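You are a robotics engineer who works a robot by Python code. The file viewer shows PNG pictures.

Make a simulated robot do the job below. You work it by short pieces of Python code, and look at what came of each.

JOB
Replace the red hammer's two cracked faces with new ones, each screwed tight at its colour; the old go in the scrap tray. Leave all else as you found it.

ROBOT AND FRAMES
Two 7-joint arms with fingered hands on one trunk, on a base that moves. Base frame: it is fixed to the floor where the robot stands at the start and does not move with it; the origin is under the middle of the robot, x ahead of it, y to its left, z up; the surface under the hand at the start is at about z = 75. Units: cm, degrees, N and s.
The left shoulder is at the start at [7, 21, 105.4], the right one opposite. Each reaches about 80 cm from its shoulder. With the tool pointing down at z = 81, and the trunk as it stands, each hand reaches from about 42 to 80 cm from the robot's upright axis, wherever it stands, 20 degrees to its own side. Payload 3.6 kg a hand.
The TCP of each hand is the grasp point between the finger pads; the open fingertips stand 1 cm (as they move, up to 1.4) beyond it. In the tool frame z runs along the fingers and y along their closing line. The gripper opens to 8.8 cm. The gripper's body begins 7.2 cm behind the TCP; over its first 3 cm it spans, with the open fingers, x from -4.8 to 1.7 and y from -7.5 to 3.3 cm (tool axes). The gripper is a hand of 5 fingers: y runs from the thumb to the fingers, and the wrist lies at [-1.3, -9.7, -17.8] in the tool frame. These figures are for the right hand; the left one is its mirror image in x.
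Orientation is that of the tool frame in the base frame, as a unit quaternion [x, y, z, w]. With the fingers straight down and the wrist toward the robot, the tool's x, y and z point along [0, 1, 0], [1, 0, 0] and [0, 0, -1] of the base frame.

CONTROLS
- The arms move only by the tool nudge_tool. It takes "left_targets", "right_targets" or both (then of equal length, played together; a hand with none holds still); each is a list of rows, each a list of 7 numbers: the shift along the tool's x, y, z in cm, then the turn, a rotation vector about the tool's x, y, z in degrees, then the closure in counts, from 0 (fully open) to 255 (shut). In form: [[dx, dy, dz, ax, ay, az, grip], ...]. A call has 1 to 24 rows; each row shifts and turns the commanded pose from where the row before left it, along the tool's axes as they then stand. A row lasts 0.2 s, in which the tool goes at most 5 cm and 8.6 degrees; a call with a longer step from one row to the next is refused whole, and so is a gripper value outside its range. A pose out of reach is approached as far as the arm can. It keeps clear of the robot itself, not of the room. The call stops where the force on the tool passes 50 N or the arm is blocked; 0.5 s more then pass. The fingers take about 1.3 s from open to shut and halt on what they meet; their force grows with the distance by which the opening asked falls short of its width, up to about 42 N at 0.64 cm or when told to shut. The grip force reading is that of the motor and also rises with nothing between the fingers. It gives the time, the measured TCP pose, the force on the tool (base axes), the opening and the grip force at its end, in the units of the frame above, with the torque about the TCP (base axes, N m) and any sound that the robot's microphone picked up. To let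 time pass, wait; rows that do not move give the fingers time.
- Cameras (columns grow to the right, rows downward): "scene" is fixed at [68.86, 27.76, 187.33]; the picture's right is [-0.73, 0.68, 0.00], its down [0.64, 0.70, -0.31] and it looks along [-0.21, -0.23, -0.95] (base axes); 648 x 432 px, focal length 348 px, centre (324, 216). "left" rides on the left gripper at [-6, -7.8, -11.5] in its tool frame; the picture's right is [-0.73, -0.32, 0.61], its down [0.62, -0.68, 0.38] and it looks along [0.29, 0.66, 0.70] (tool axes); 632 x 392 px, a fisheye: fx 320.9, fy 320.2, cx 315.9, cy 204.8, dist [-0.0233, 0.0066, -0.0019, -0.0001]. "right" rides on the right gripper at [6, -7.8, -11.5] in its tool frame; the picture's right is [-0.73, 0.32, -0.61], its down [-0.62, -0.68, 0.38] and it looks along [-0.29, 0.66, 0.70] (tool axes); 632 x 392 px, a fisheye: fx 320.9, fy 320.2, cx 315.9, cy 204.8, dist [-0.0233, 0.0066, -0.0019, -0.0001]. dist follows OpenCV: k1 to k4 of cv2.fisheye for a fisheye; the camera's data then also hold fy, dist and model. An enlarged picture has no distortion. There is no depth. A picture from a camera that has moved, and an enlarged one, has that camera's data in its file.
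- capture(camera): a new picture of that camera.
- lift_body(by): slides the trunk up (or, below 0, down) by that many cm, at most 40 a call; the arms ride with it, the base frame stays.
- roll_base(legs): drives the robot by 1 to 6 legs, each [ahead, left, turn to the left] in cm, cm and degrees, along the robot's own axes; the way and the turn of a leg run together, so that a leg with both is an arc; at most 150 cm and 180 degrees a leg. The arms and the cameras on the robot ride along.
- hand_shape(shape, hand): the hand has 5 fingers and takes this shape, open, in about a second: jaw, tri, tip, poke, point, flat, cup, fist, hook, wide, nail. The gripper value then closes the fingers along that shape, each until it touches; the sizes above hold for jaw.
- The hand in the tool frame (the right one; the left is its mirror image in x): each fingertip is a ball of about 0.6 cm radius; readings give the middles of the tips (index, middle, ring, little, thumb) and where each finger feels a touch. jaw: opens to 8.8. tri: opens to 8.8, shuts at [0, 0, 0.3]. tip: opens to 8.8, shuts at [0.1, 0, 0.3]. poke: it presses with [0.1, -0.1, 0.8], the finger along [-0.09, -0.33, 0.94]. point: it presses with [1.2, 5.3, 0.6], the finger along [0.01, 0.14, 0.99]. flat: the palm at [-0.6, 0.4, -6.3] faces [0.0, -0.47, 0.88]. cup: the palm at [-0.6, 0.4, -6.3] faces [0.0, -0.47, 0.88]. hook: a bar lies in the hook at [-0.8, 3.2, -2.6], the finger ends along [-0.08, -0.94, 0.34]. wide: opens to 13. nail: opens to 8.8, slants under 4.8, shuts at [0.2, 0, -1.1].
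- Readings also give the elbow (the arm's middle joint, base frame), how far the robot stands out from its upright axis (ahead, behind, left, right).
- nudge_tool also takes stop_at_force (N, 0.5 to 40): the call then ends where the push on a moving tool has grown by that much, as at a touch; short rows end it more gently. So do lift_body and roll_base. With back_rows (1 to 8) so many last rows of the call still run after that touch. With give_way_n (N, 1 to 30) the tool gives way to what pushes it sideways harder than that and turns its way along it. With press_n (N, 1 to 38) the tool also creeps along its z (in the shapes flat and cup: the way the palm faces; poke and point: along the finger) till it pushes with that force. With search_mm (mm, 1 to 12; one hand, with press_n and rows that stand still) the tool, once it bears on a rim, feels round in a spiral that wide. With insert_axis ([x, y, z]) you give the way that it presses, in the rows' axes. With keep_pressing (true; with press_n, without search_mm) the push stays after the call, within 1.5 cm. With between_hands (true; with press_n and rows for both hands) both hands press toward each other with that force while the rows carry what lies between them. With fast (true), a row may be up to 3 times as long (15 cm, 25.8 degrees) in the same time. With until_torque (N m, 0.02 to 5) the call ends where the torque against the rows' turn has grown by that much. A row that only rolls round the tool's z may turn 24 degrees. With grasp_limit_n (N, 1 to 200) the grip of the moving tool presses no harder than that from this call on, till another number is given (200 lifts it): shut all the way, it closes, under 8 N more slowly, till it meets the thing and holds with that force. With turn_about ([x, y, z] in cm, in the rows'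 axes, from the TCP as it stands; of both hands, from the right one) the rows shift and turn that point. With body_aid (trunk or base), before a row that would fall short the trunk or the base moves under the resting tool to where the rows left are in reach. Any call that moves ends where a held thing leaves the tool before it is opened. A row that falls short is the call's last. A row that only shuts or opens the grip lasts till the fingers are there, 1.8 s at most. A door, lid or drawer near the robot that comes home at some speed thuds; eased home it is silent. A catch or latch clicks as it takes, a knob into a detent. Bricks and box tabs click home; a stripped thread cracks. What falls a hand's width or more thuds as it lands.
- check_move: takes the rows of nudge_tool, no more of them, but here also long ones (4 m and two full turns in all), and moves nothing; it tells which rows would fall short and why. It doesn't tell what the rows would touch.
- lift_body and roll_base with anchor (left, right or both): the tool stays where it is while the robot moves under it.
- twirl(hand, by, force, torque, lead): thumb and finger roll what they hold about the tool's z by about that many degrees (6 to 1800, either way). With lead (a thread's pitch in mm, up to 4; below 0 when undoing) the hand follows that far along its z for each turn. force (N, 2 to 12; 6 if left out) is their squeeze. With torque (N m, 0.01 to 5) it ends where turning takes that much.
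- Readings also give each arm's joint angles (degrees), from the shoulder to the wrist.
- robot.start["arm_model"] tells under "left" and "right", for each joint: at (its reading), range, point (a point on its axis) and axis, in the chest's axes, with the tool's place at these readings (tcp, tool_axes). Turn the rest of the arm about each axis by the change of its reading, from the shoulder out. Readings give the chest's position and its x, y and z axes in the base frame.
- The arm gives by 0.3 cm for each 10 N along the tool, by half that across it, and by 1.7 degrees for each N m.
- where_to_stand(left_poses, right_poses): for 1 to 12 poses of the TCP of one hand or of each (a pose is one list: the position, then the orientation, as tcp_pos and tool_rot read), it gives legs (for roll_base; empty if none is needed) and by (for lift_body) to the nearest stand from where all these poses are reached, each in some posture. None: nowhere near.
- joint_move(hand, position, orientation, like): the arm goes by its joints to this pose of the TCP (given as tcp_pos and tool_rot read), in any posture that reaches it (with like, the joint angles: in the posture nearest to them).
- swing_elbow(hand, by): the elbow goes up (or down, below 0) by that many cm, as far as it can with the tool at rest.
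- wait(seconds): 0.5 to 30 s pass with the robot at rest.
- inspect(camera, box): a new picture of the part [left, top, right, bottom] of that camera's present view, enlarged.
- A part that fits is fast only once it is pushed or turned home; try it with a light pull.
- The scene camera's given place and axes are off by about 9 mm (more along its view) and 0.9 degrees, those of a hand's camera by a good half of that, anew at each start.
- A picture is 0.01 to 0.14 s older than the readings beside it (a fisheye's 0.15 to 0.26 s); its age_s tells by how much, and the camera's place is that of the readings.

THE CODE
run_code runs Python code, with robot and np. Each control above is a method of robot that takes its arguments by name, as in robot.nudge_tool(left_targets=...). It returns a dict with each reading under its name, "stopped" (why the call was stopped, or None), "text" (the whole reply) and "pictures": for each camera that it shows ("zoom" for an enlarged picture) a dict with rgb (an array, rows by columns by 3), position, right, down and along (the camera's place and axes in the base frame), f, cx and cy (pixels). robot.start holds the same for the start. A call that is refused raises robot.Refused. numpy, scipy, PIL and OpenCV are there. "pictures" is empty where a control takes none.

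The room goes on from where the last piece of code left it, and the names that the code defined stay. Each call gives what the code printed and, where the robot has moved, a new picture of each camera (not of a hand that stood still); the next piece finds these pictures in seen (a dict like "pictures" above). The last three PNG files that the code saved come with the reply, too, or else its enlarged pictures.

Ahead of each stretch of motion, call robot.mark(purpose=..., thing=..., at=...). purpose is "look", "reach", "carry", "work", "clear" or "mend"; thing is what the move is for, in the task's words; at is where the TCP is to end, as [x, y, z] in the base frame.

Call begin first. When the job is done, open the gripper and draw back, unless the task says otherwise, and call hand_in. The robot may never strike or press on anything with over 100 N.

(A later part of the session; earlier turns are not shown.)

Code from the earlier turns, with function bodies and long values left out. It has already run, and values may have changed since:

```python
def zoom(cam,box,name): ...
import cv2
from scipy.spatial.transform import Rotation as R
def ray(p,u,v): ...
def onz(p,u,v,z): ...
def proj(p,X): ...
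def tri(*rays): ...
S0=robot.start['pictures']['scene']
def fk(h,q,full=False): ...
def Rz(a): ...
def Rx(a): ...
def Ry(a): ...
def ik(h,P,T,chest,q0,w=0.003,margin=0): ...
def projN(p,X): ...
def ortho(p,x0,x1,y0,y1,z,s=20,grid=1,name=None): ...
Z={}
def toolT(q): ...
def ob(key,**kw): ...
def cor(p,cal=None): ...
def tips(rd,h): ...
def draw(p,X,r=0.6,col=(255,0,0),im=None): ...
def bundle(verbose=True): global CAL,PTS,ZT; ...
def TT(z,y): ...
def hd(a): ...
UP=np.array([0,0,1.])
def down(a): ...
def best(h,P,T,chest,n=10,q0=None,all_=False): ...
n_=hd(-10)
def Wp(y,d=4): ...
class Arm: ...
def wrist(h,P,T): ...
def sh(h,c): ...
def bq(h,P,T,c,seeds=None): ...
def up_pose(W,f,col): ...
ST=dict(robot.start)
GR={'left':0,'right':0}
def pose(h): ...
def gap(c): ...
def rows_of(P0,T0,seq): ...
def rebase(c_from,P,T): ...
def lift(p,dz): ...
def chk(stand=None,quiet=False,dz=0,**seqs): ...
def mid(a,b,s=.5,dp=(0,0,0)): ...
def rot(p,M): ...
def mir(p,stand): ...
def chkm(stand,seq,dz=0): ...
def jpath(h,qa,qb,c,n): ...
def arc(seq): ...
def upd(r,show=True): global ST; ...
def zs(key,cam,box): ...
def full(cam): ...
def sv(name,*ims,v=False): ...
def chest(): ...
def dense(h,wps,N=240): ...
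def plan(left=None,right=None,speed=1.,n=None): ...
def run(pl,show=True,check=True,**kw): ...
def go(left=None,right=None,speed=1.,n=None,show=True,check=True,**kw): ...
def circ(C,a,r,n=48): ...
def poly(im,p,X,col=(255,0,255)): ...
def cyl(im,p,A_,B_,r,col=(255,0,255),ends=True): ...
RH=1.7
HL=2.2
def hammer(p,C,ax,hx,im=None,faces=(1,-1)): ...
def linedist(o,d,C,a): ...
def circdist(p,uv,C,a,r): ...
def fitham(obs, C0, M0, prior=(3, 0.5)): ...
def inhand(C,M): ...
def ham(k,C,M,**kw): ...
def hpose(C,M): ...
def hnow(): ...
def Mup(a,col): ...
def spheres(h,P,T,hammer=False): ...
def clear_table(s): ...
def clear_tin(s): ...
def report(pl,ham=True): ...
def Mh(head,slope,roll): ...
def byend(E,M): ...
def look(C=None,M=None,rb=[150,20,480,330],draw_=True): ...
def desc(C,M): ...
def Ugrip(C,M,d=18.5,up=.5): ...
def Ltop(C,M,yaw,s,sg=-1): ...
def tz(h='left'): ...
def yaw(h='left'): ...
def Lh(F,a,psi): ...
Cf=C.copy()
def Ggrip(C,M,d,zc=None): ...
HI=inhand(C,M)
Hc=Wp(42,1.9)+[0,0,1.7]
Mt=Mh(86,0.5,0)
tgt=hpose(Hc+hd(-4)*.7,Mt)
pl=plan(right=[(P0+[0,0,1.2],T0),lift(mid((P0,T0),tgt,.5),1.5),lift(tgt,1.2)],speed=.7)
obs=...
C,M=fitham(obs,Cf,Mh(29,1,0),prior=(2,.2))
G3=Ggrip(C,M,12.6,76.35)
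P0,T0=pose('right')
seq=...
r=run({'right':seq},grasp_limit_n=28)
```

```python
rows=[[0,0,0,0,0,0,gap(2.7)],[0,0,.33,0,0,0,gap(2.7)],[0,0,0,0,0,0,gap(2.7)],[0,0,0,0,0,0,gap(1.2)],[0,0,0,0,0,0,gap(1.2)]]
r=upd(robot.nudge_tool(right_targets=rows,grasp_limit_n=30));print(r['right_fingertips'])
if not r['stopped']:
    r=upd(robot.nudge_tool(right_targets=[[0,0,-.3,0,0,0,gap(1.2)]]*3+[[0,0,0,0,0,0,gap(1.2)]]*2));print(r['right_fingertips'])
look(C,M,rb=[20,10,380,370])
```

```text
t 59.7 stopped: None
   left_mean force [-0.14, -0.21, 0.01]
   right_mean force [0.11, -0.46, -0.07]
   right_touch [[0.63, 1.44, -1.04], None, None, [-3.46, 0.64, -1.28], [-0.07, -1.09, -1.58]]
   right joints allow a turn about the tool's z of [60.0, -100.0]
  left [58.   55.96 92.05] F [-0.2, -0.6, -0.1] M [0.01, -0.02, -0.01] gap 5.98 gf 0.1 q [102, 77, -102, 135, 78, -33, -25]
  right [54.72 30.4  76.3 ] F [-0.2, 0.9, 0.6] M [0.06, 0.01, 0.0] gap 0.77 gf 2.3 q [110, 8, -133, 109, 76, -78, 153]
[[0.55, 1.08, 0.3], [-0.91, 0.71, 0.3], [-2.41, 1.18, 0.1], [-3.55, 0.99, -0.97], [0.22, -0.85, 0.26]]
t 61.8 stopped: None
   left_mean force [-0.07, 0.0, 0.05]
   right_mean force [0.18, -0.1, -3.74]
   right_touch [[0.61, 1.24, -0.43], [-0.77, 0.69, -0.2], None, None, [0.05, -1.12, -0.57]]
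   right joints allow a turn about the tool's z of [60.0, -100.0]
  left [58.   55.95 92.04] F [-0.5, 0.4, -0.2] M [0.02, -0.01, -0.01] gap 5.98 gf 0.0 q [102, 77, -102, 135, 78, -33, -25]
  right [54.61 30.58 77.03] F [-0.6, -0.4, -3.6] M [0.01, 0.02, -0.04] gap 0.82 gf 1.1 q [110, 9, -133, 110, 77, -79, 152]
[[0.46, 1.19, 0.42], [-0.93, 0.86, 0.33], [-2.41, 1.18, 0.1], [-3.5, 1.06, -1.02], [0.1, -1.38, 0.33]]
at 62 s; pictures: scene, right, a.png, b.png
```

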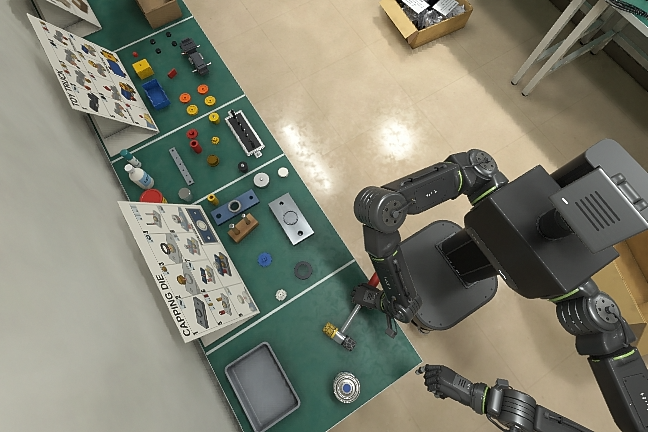

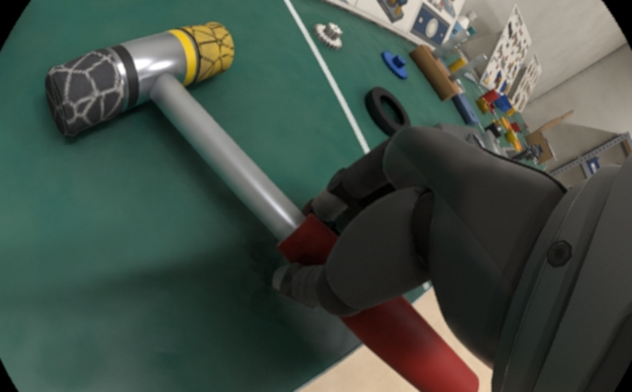

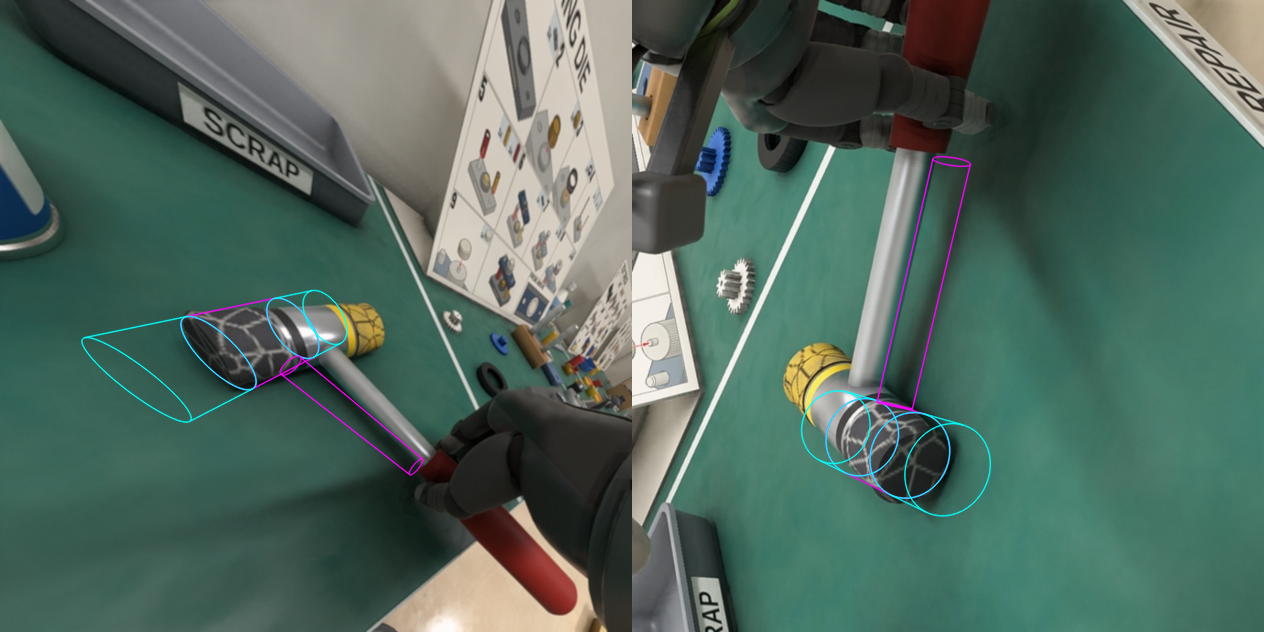

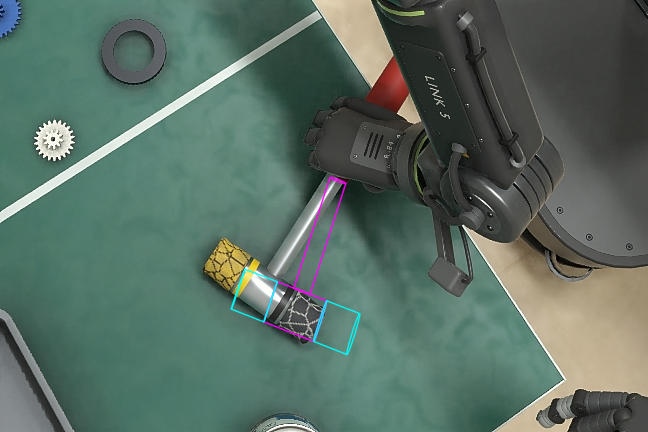

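```python
robot.mark(purpose='mend',thing='red hammer, wrap the grip',at=pose('right')[0].tolist())
rows=[[0,0,0,0,0,0,g] for g in(232,244,255,255,255)]
r=upd(robot.nudge_tool(right_targets=rows,grasp_limit_n=40));GR['right']=255;print(r['right_fingertips'])
sv('a.png',zs('r9','right',[20,10,380,370]),zs('l12','left',[300,0,520,220]))
sv('b.png',zs('s5','scene',[300,255,450,365]))
```

```text
t 63.2 stopped: None
   left_mean force [0.05, 0.11, 0.08]
   right_mean force [-0.3, -0.18, -3.59]
   right_touch [[0.66, 1.7, -1.47], [-0.31, 1.5, -1.42], None, [-3.8, 0.96, -2.34], [0.18, -0.59, -1.77]]
   right joints allow a turn about the tool's z of [60.0, -100.0]
  left [58.01 55.96 92.04] F [-0.7, 0.2, 0.0] M [-0.02, 0.03, 0.02] gap 5.98 gf 0.1 q [102, 77, -102, 135, 78, -33, -25]
  right [54.59 30.63 77.04] F [-1.0, 1.0, -2.7] M [-0.01, 0.02, 0.03] gap 0.79 gf 40.5 q [110, 9, -133, 110, 77, -79, 152]
[[0.54, 0.82, 0.22], [-0.8, -0.02, -0.19], [-2.18, 0.4, 0.01], [-3.44, 0.58, -1.05], [0.27, 0.02, -0.15]]
at 63 s; pictures: scene, a.png, b.png
```

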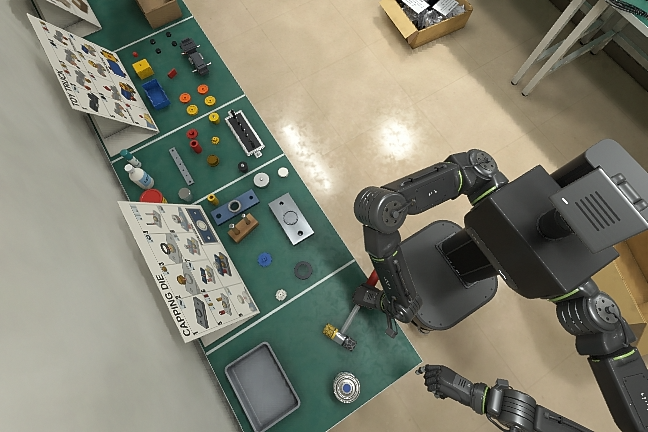

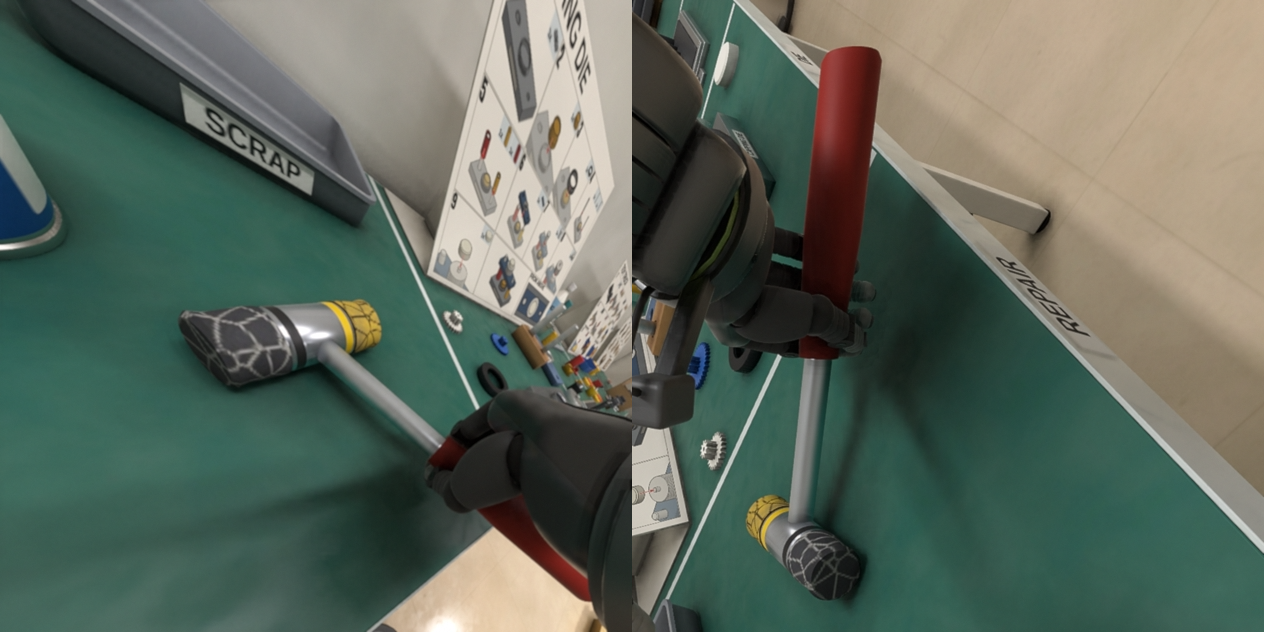

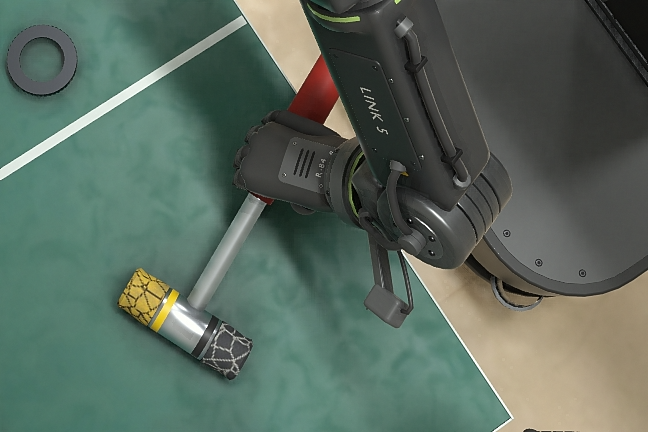

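```python
def flatfit(key,uvC,uvG,zc=76.7,zg=76.5):
    p=cor(Z[key]);C=onz(p,*uvC,zc);Gp=onz(p,*uvG,zg);d=C-Gp
    return C,Mh(np.degrees(np.arctan2(d[1],d[0])),np.degrees(np.arcsin(d[2]/np.linalg.norm(d))),0)
C,M=flatfit('s5',(186,323),(260,198),zg=79.0);desc(C,M);HI=inhand(C,M);print(HI[0])
sl=np.degrees(np.arcsin(M[2,0]));h0=np.degrees(np.arctan2(M[1,0],M[0,0]))
Hc=Wp(42,1.9)+[0,0,1.7]
wps=[hpose(np.array([64,38,76.75]),Mh(45,sl,0)),hpose(Hc+[3.5,0,0],Mh(86,sl,0))]
for w in wps:print(w[0],np.degrees(np.arctan2(w[1][1,1],w[1][0,1])))
pl=plan(right=wps,speed=.6);report(pl)
robot.mark(purpose='carry',thing='red hammer, black face over the bench edge',at=wps[-1][0].tolist())
r=run(pl);print(r['right_fingertips'])
look(rb=[20,10,380,370])
```

```text
C [66.78 33.7  76.7 ] heading 16.1 slope -11.9 roll -0.0 end [43.37 26.94 81.83]
[12.22  2.94  0.39]
[54.81 29.42 77.09] -33.43991007674567
[54.81 29.5  77.04] 7.560089923254322
rows 16
table [-0.1 -0.1 -0.1 -0.1 -0.1 -0.1 -0.1 -0.1 -0.1 -0.1 -0.1 -0.1 -0.1 -0.1 -0.1 -0.1]
tin   [5.6 5.8 6.  6.3 6.5 6.5 6.3 6.  5.8 5.9 6.1 6.5 7.1 7.8 8.6 9. ]
hands [10.2 10.5 10.7 11.1 11.5 12.  12.5 13.  13.7 14.4 15.1 15.9 16.7 17.5 18.1 18.1]
t 67.0 stopped: None
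   right_touch [[0.96, 1.61, -2.43], None, None, [-4.14, 0.79, -4.38], [0.11, -0.76, -2.8]]
   right joints allow a turn about the tool's z of [130.0, -40.0]
  left [58.02 55.77 92.17] F [0.4, 0.5, -0.8] M [-0.01, -0.01, -0.02] gap 5.98 gf 0.0 q [101, 77, -102, 135, 78, -32, -25]
  right [54.92 29.21 77.08] F [0.8, 0.0, -4.1] M [-0.01, -0.05, -0.06] gap 0.0 gf 40.1 q [102, 40, -126, 123, 38, -53, 89]
[[0.53, 0.52, 0.16], [-0.79, -0.76, -0.38], [-2.31, 0.0, 0.0], [-3.57, -0.24, -1.17], [-0.06, 0.38, -0.3]]
at 67 s; pictures: scene, right, a.png, b.png
```

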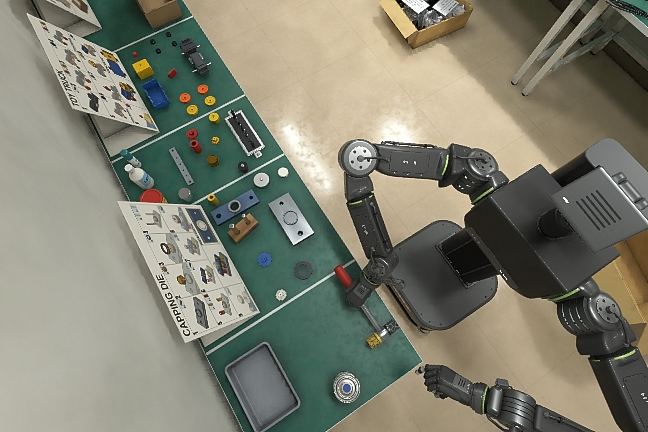

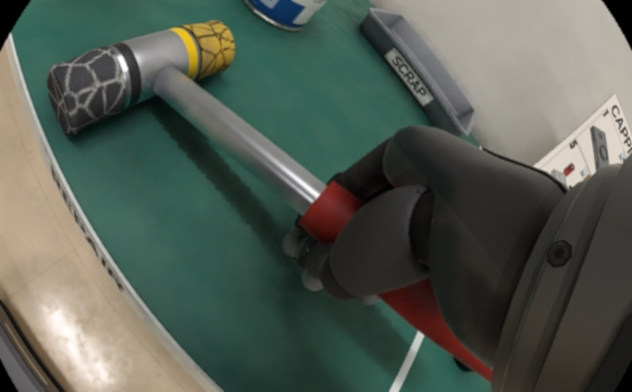

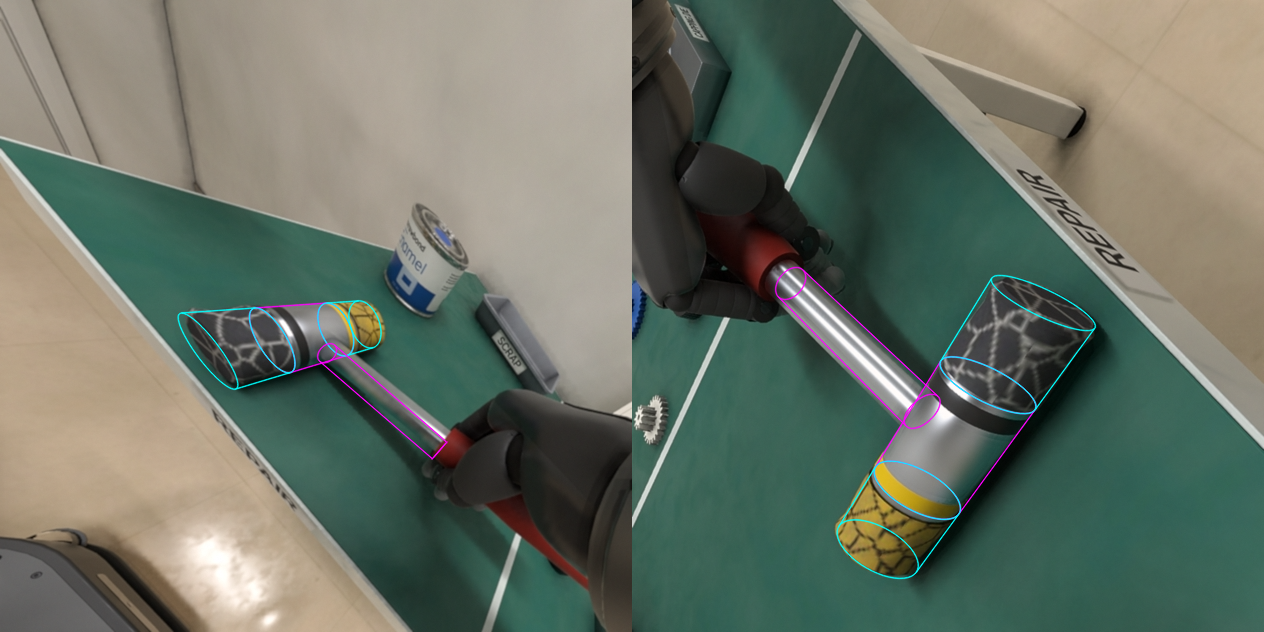

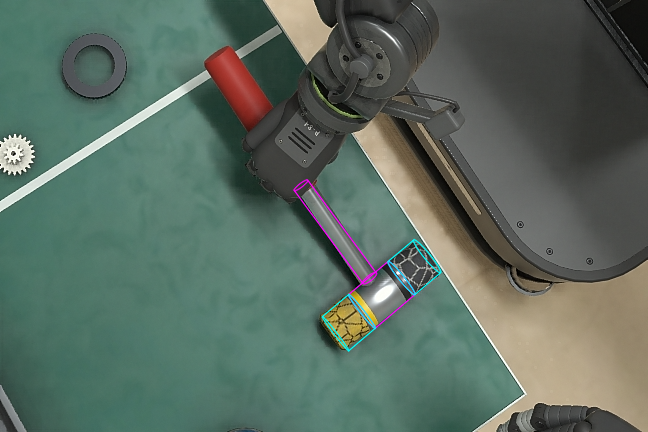

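```python
C,M=flatfit('s5',(381,294),(300,186),zg=80.0);desc(C,M);HI=inhand(C,M);print('inward',C@n_-42.62)
for uv in [(410,215),(470,310)]:print('edge',onz(cor(Z['s5']),*uv,75)@n_)
sv('a.png',ortho(cor(Z['s5']),44,64,20,56,76.7,25,2),ortho(cor(Z['s5']),44,64,20,56,75,25,2),v=True)
sv('b.png',zs('s6','scene',[365,305,425,345]))
print(PTS['c0']@n_,PTS['t1']@n_)
```

```text
C [56.31 41.69 76.7 ] heading 86.7 slope -16.5 roll 0.0 end [54.95 17.86 83.79]
inward 5.592430347616023
edge 42.073596536430095
edge 42.247112161846424
42.19621969826976 42.64939131547221
at 67 s; pictures: a.png, b.png
```

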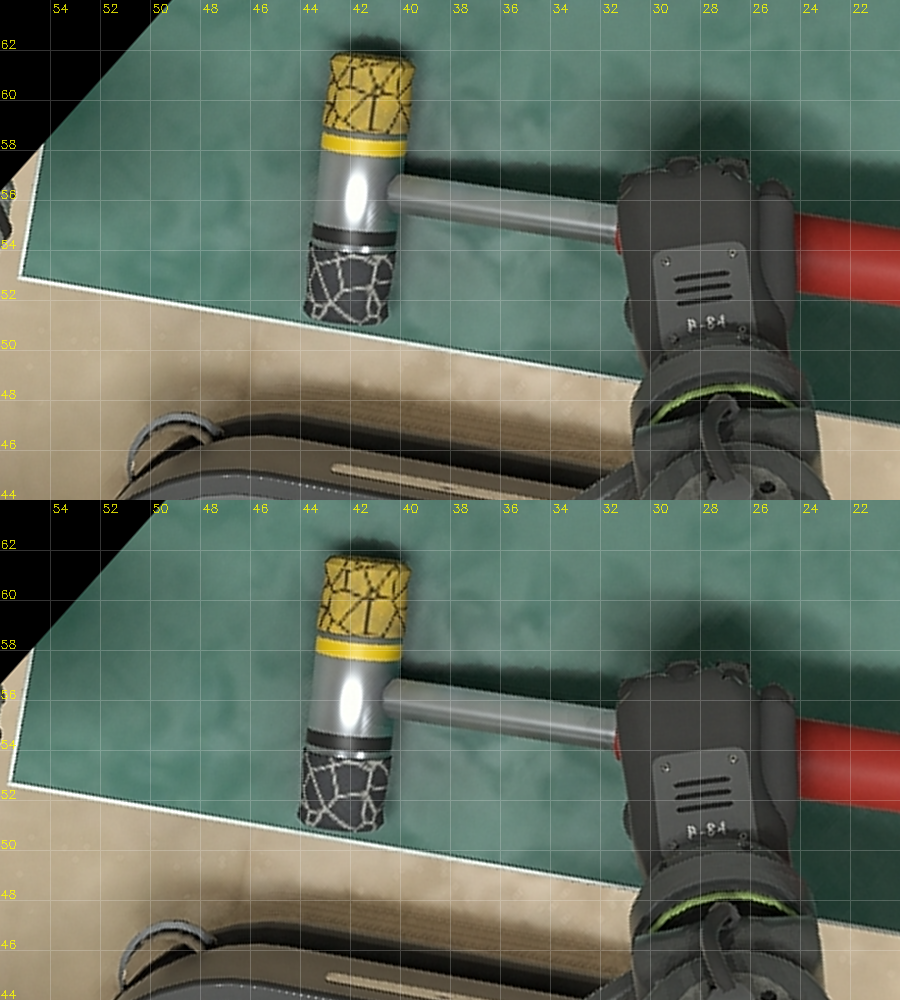

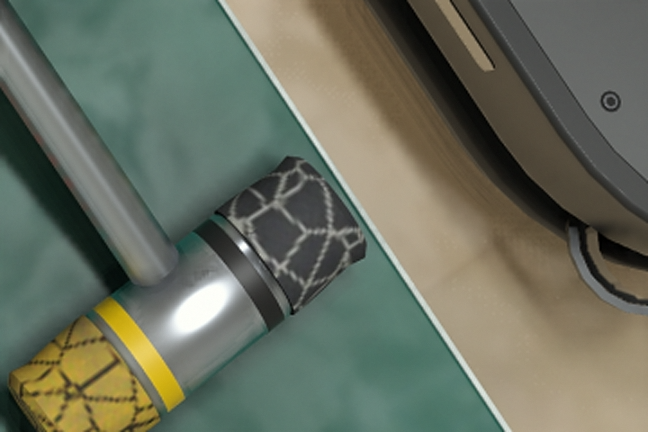

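```python
P0,T0=pose('right');P1=P0+[-3.95,.3,0];P2=P1+[0,0,-.65]
robot.mark(purpose='carry',thing='red hammer, black face over the bench edge',at=P2.tolist())
seq=[(P0+(P1-P0)*s,T0,255) for s in(.12,.35,.6,.85,1)]+[(P2,T0,255)]
r=run({'right':seq});print(r['right_fingertips'])
C,M=hnow();look(rb=[20,10,380,370])
```

```text
t 68.8 stopped: None
   right_touch [[0.95, 1.59, -3.0], None, None, [-4.06, 0.82, -4.27], [0.0, -0.82, -2.84]]
   right joints allow a turn about the tool's z of [110.0, -40.0]
  left [58.01 55.75 92.17] F [-0.1, -0.7, 0.1] M [0.02, 0.01, -0.03] gap 5.98 gf 0.0 q [101, 77, -102, 135, 77, -32, -25]
  right [50.9  29.39 76.41] F [1.1, -0.5, -3.2] M [0.05, -0.04, -0.04] gap 0.0 gf 40.0 q [99, 43, -126, 131, 32, -58, 94]
[[0.46, 0.43, 0.23], [-0.79, -0.76, -0.38], [-2.31, 0.0, 0.0], [-3.46, -0.13, -1.18], [0.0, 0.55, -0.27]]
at 69 s; pictures: scene, right, a.png, b.png
```

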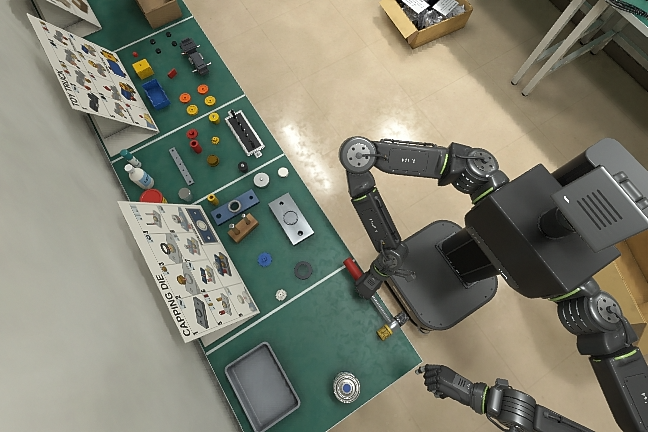

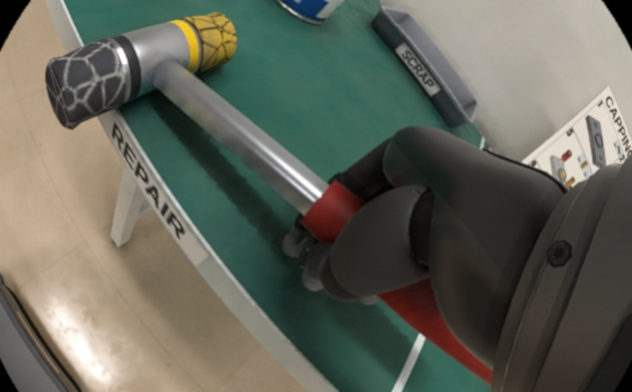

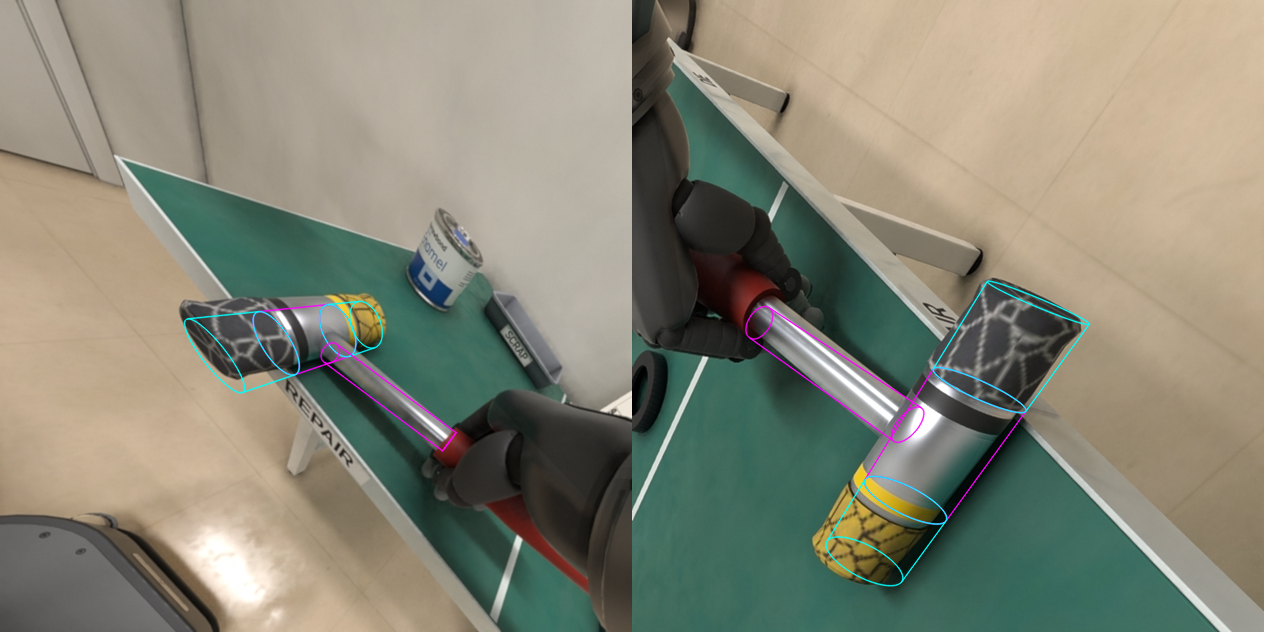

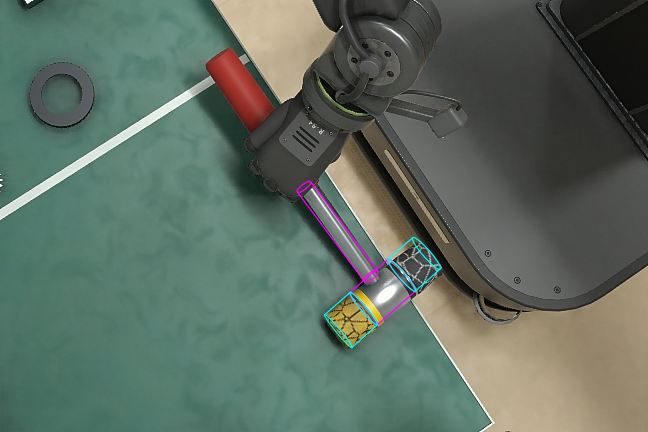

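```python
robot.mark(purpose='clear',thing='red hammer',at=pose('right')[0].tolist())
rows=[[0,0,0,0,0,0,gap(g)] for g in(.5,.9,1.3,1.65,2.0,2.35,2.7,3.2,4.0,4.8)]
r=upd(robot.nudge_tool(right_targets=rows));GR['right']=rows[-1][6];print(r['right_fingertips'])
sv('a.png',zs('r9','right',[0,0,330,330]),zs('l12','left',[400,60,590,250]))
sv('b.png',zs('s5','scene',[325,250,445,350]),zs('s6','scene',[365,302,425,342]),v=True)
```

```text
t 72.4 stopped: None
   left_mean force [-0.15, 0.09, -0.09]
   right_mean force [0.18, -0.11, -1.31]
   right joints allow a turn about the tool's z of [110.0, -40.0]
  left [58.   55.77 92.18] F [-0.4, 0.2, 0.2] M [0.02, 0.0, 0.03] gap 5.98 gf 0.0 q [101, 77, -102, 135, 77, -32, -25]
  right [50.85 29.4  76.45] F [-0.3, 0.9, -0.9] M [-0.02, 0.01, 0.04] gap 4.61 gf 0.0 q [99, 43, -126, 131, 32, -58, 94]
[[0.5, 2.94, 0.33], [-0.91, 2.97, 0.37], [-2.37, 2.95, -0.03], [-3.58, 3.2, -1.0], [-0.03, -2.99, 0.24]]
at 72 s; pictures: scene, right, a.png, b.png
```

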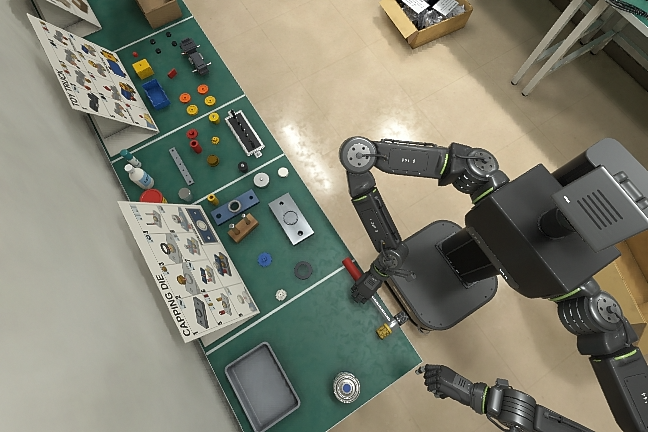

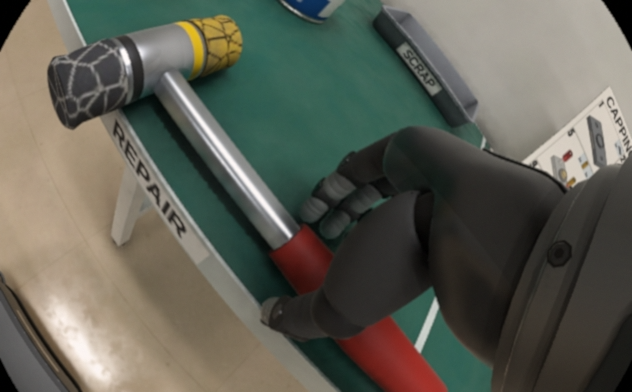

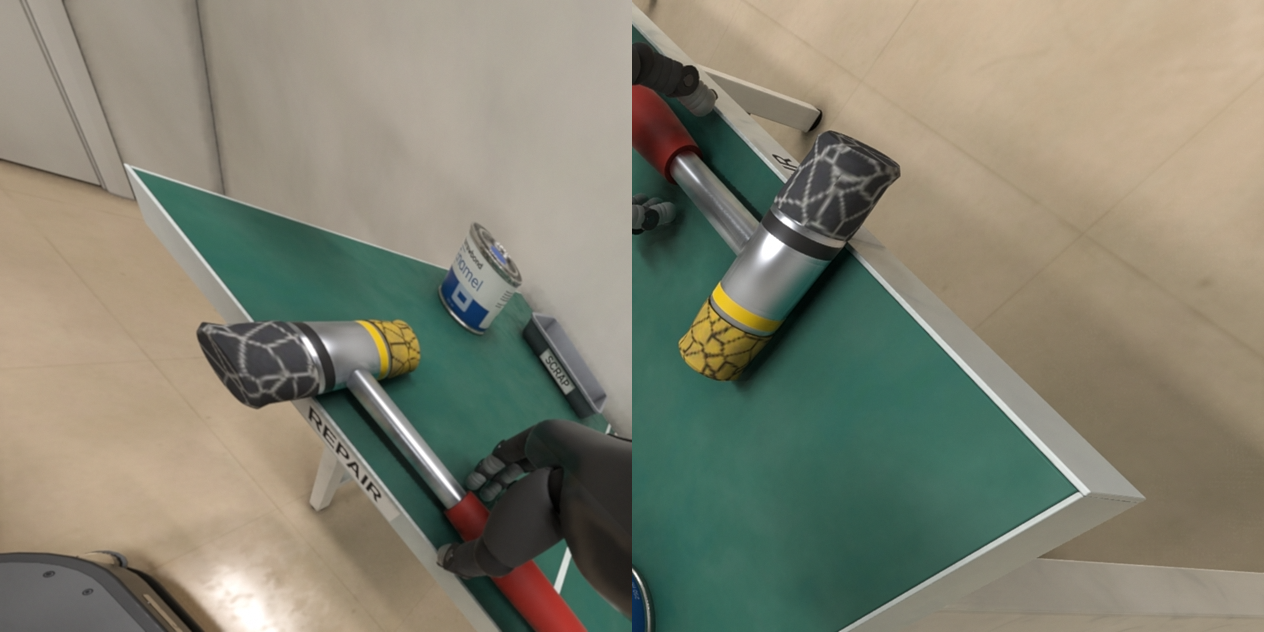

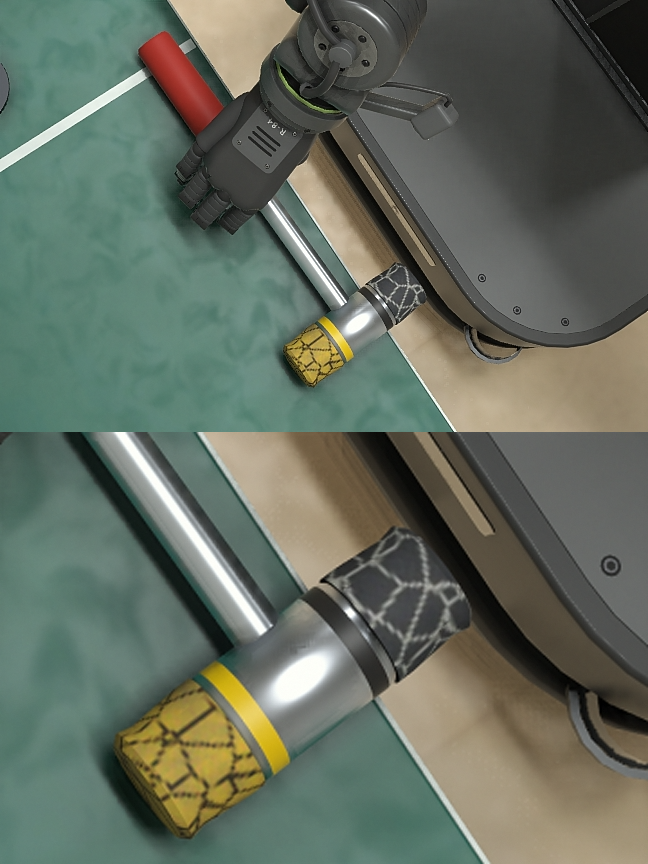

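```python
HL=2.25;FL=2.95;RH=1.72
obs=[('r9','head',[(330,321),(355,321),(340,390),(378,380)]),('r9','shaft',[(350,390),(440,503),(372,378),(462,492)]),('r9',('circ',HL,RH),[(295,324),(320,355),(324,390)]),('r9',('circ',-HL,RH),[(370,322),(388,345),(388,372)]),
('l12','head',[(118,238),(95,277),(192,272),(160,312)]),('l12','shaft',[(42,185),(103,246),(70,160),(125,213)]),('l12',('circ',HL,RH),[(145,212),(175,226),(210,240)]),('l12',('circ',-HL,RH),[(80,300),(105,325),(133,336)]),
('s5',('pt',(-24.9,0,0)),[(153,40)]),('s6','head',[(285,178),(230,219),(360,278),(305,317)]),('s6','shaft',[(100,12),(235,208),(142,12),(272,182)]),('s6',('circ',HL,RH),[(335,153),(370,195),(395,240)]),('s6',('circ',-HL,RH),[(200,255),(235,295),(262,340)])]
C,M=fitham(obs,np.array([52.4,41.7,76.7]),Mh(86,1,0),prior=(1,.1));hh,_,_=desc(C,M)
sv('a.png',ham('r9',C,M),ham('l12',C,M));sv('b.png',ham('s6',C,M))
def Rhold(C,M,sg=1,s=1.8,up=1.5):
    a=-sg*M[:,1]*[1,1,0];a/=np.linalg.norm(a)   # inward
    return C+a*s+[0,0,up],TT(-UP,np.cross(UP,a))
def Lface(C,M,psi,s=4.1,sg=1):
    z=-sg*M[:,1];return C-z*s,R.from_rotvec(z*np.radians(psi)).as_matrix()@TT(z,-UP)
Cb,Mb=C.copy(),Mh(hh,.8,0);Cb[2]=76.72
for st in [(3,42,0),(1,42,5),(3,38,0)]:
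    x,y,h_=ST['robot x, y, heading'];Mr=Rz(st[2]-h_)
    ride=lambda p:(Mr@(p[0]-[x,y,0])+[st[0],st[1],0],Mr@p[1])
    Lq=[Lface(Cb,Mb,-70,11),Lface(Cb,Mb,-40),Lface(Cb,Mb,-100),Lface(Cb,Mb,-170),Lface(Cb,Mb,-100),Lface(Cb,Mb,-30),Lface(Cb,Mb,-100),Lface(Cb,Mb,-170)]
    Rq=[ride(lift(pose('right'),7)),lift(Rhold(Cb,Mb),6)]+[Rhold(Cb,Mb)]*6
    print(st,ride(pose('left'))[0],chk(st,True,left=Lq,right=Rq))
```

```text
fit rms 0.116 max 0.33
C [52.32 41.81 76.69] heading 82.8 slope 1.5 roll -0.6 end [49.22 17.11 76.04]
(3, 42, 0) [48.45 58.7  92.18] left hand would fall short: row 1 (row 1: joint 4 at its end (1 is at the shoulder); short by 16.3 cm and 47.0 degrees; another posture of the arm reaches the last pose; with body_aid the robot looks for a place from which the rows are in reach)
(1, 42, 5) [44.82 62.6  92.18] every row is in reach
(3, 38, 0) [48.45 54.7  92.18] left hand would fall short: row 1 (row 1: joint 4 at its end (1 is at the shoulder); short by 14.4 cm and 46.0 degrees; another posture of the arm reaches the last pose; with body_aid the robot looks for a place from which the rows are in reach)
at 72 s; pictures: scene, a.png, b.png
```

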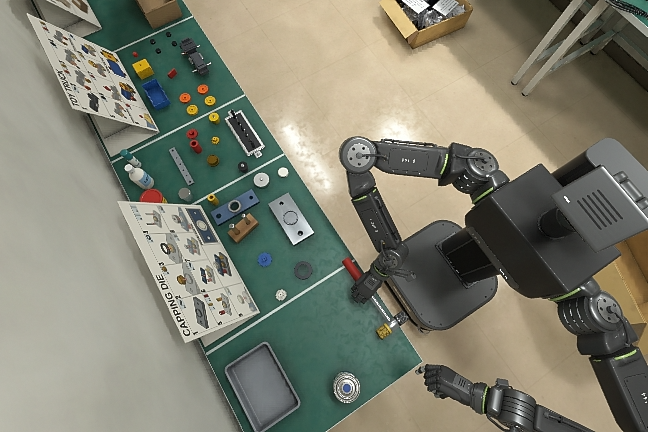

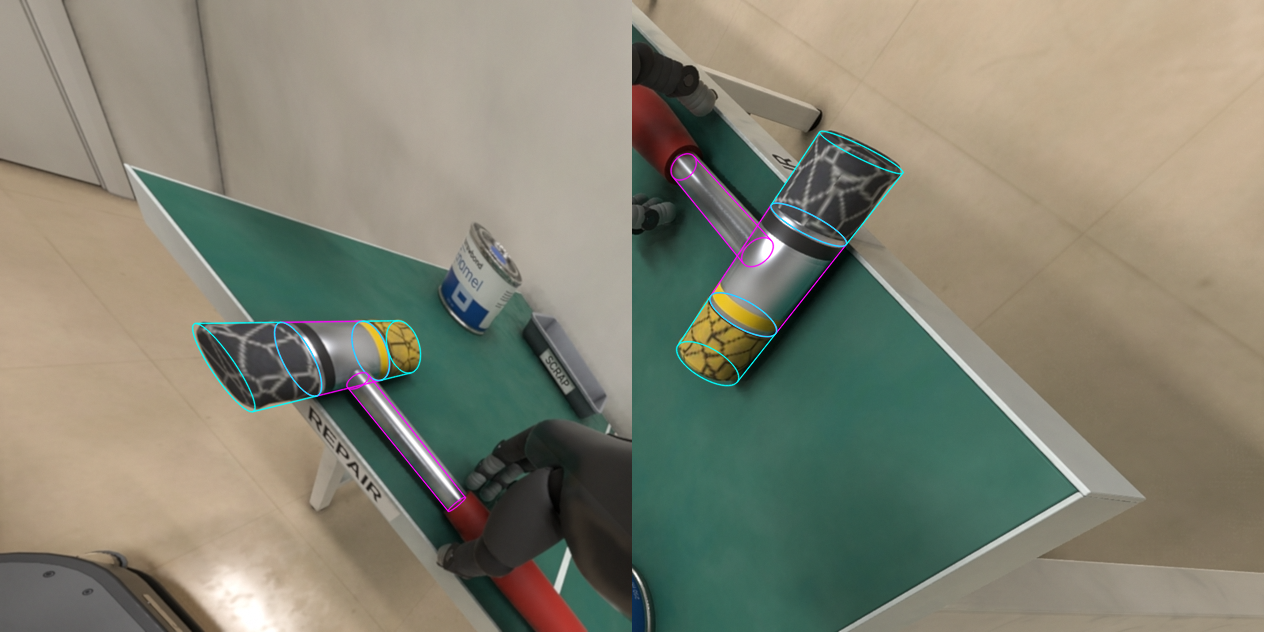

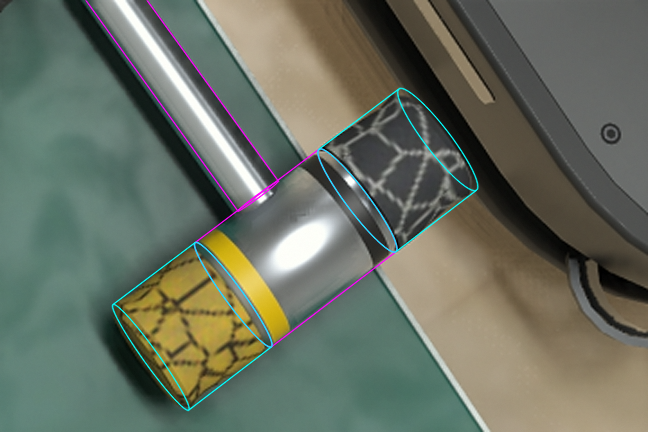

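```python
im=cv2.resize(S0['rgb'][170:380,500:648],None,fx=4,fy=4,interpolation=cv2.INTER_CUBIC)
s=cor(S0);Sn=full('scene')
im2=cv2.resize(Sn['rgb'][120:380,370:648],None,fx=3,fy=3,interpolation=cv2.INTER_CUBIC)
sv('a.png',im,im2)
for uv in [(535,240),(545,236),(572,323),(582,328),(592,218),(556,215),(632,357)]:print(uv,[onz(s,*uv,z)[:2].round(0).tolist() for z in(0,15,30,45)])
```

```text
(535, 240) [[-51.0, 72.0], [-41.0, 69.0], [-32.0, 65.0], [-22.0, 62.0]]
(545, 236) [[-57.0, 75.0], [-47.0, 71.0], [-37.0, 67.0], [-27.0, 64.0]]
(572, 323) [[-29.0, 113.0], [-21.0, 106.0], [-14.0, 99.0], [-6.0, 93.0]]
(582, 328) [[-31.0, 118.0], [-23.0, 111.0], [-15.0, 103.0], [-7.0, 96.0]]
(592, 218) [[-85.0, 86.0], [-73.0, 81.0], [-61.0, 77.0], [-49.0, 72.0]]
(556, 215) [[-71.0, 71.0], [-60.0, 68.0], [-49.0, 64.0], [-38.0, 61.0]]
(632, 357) [[-38.0, 143.0], [-30.0, 134.0], [-21.0, 125.0], [-13.0, 115.0]]
at 72 s; pictures: a.png
```

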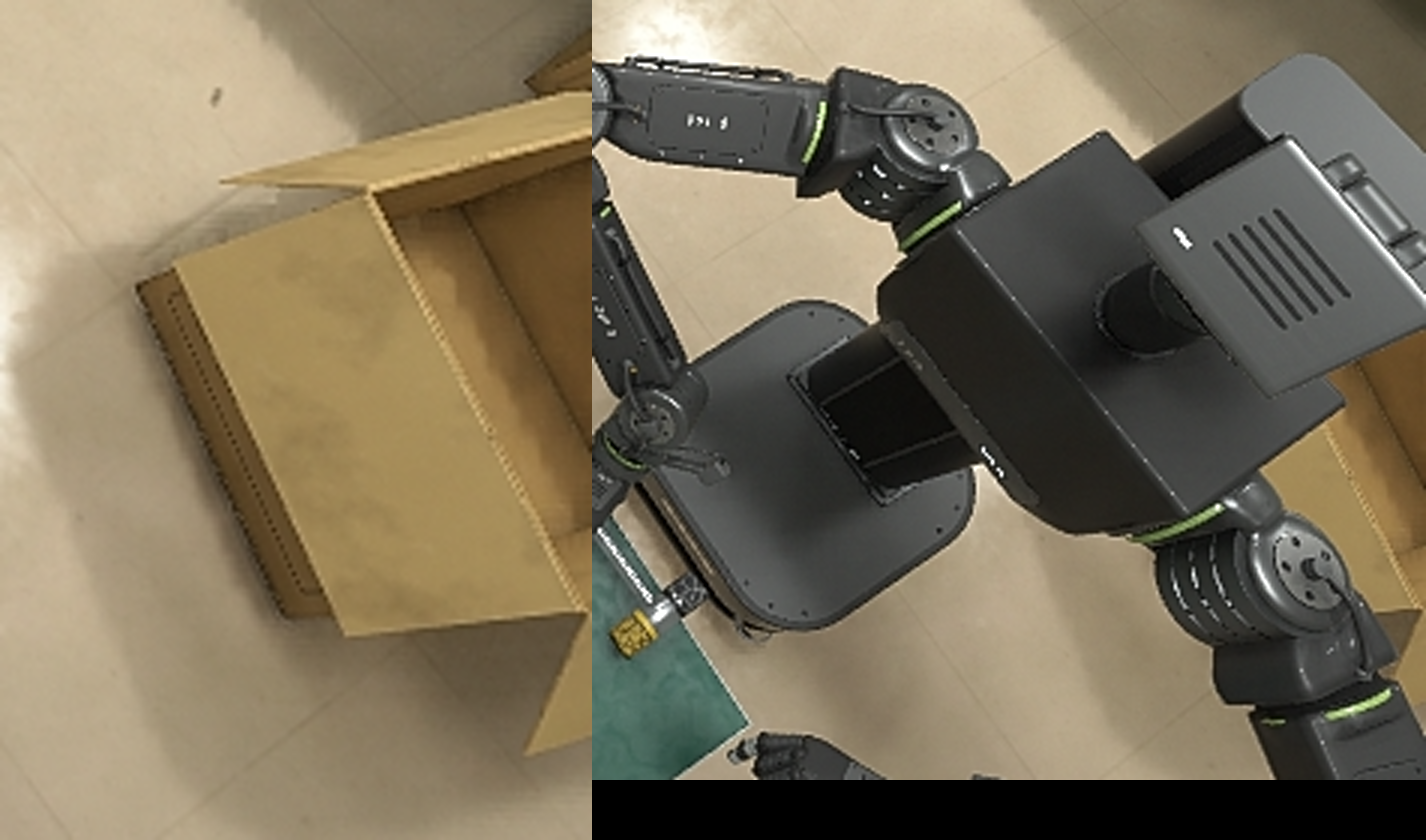

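```python
def leg_to(st):
    x,y,h_=ST['robot x, y, heading'];dh=st[2]-h_;d=Rz(h_+dh/2).T@[st[0]-x,st[1]-y,0]
    k=1 if abs(dh)<1e-3 else np.radians(dh/2)/np.sin(np.radians(dh/2))
    return [float(d[0]*k),float(d[1]*k),float(dh)]
def unride(st,p):
    x,y,h_=ST['robot x, y, heading'];Mr=Rz(h_-st[2]);return (Mr@(p[0]-[st[0],st[1],0])+[x,y,0],Mr@p[1])
SA=(0.3,41.5,5)
Hv=unride(SA,lift(Rhold(Cb,Mb),6.5));print(Hv[0],leg_to(SA))
P0,T0=pose('right')
pl=plan(right=[(P0+[0.3,0,4.5],T0,gap(5)),(*Hv,gap(4.5))]);report(pl,False)
robot.mark(purpose='reach',thing='hammer head, to hold it down',at=Rhold(Cb,Mb)[0].tolist())
run(pl,show=False)
r=upd(robot.roll_base(legs=[leg_to(SA)]));print(r['robot x, y, heading'])
r=upd(robot.hand_shape(shape='tri',hand='left'),False);GR['left']=0;print(r['left_fingertips'],r['left_finger_gap'])
sv('a.png',ham('r9',Cb,Mb) if zs('r9','right',[120,100,420,392]) is not None else 0,ham('l12',Cb,Mb) if zs('l12','left',[200,0,500,260]) is not None else 0)
```

```text
[62.38 33.38 84.72] [-9.837833581647693, -6.071989297199927, 14.9]
rows 10
table [2.6 6.4 7.5 8.  8.3 8.5 8.6 8.7 8.7 8.7]
tin   [20.1 19.4 18.  16.7 15.5 14.2 13.  11.8 10.7 10.1]
hands [20.3 19.4 19.6 19.  18.3 17.7 17.2 16.8 16.5 16.4]
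t 76.7 stopped: None
  left [44.01 62.31 92.17] F [0.1, -0.2, 0.4] M [0.01, -0.03, 0.02] gap 5.98 gf 0.1 q [102, 77, -102, 135, 78, -33, -25]
  right [54.04 41.69 84.86] F [0.1, -0.2, 0.4] M [0.01, 0.0, -0.01] gap 4.56 gf 0.0 q [98, 34, -107, 90, 117, -44, -34]
[-0.24, 41.56, 4.9]
[[-0.69, 4.98, 0.17], [0.77, 4.73, 0.28], [2.05, -0.57, -4.61], [3.11, -0.63, -5.23], [0.0, -5.03, 0.14]] 8.13
at 78 s; pictures: scene, right, left, a.png
```

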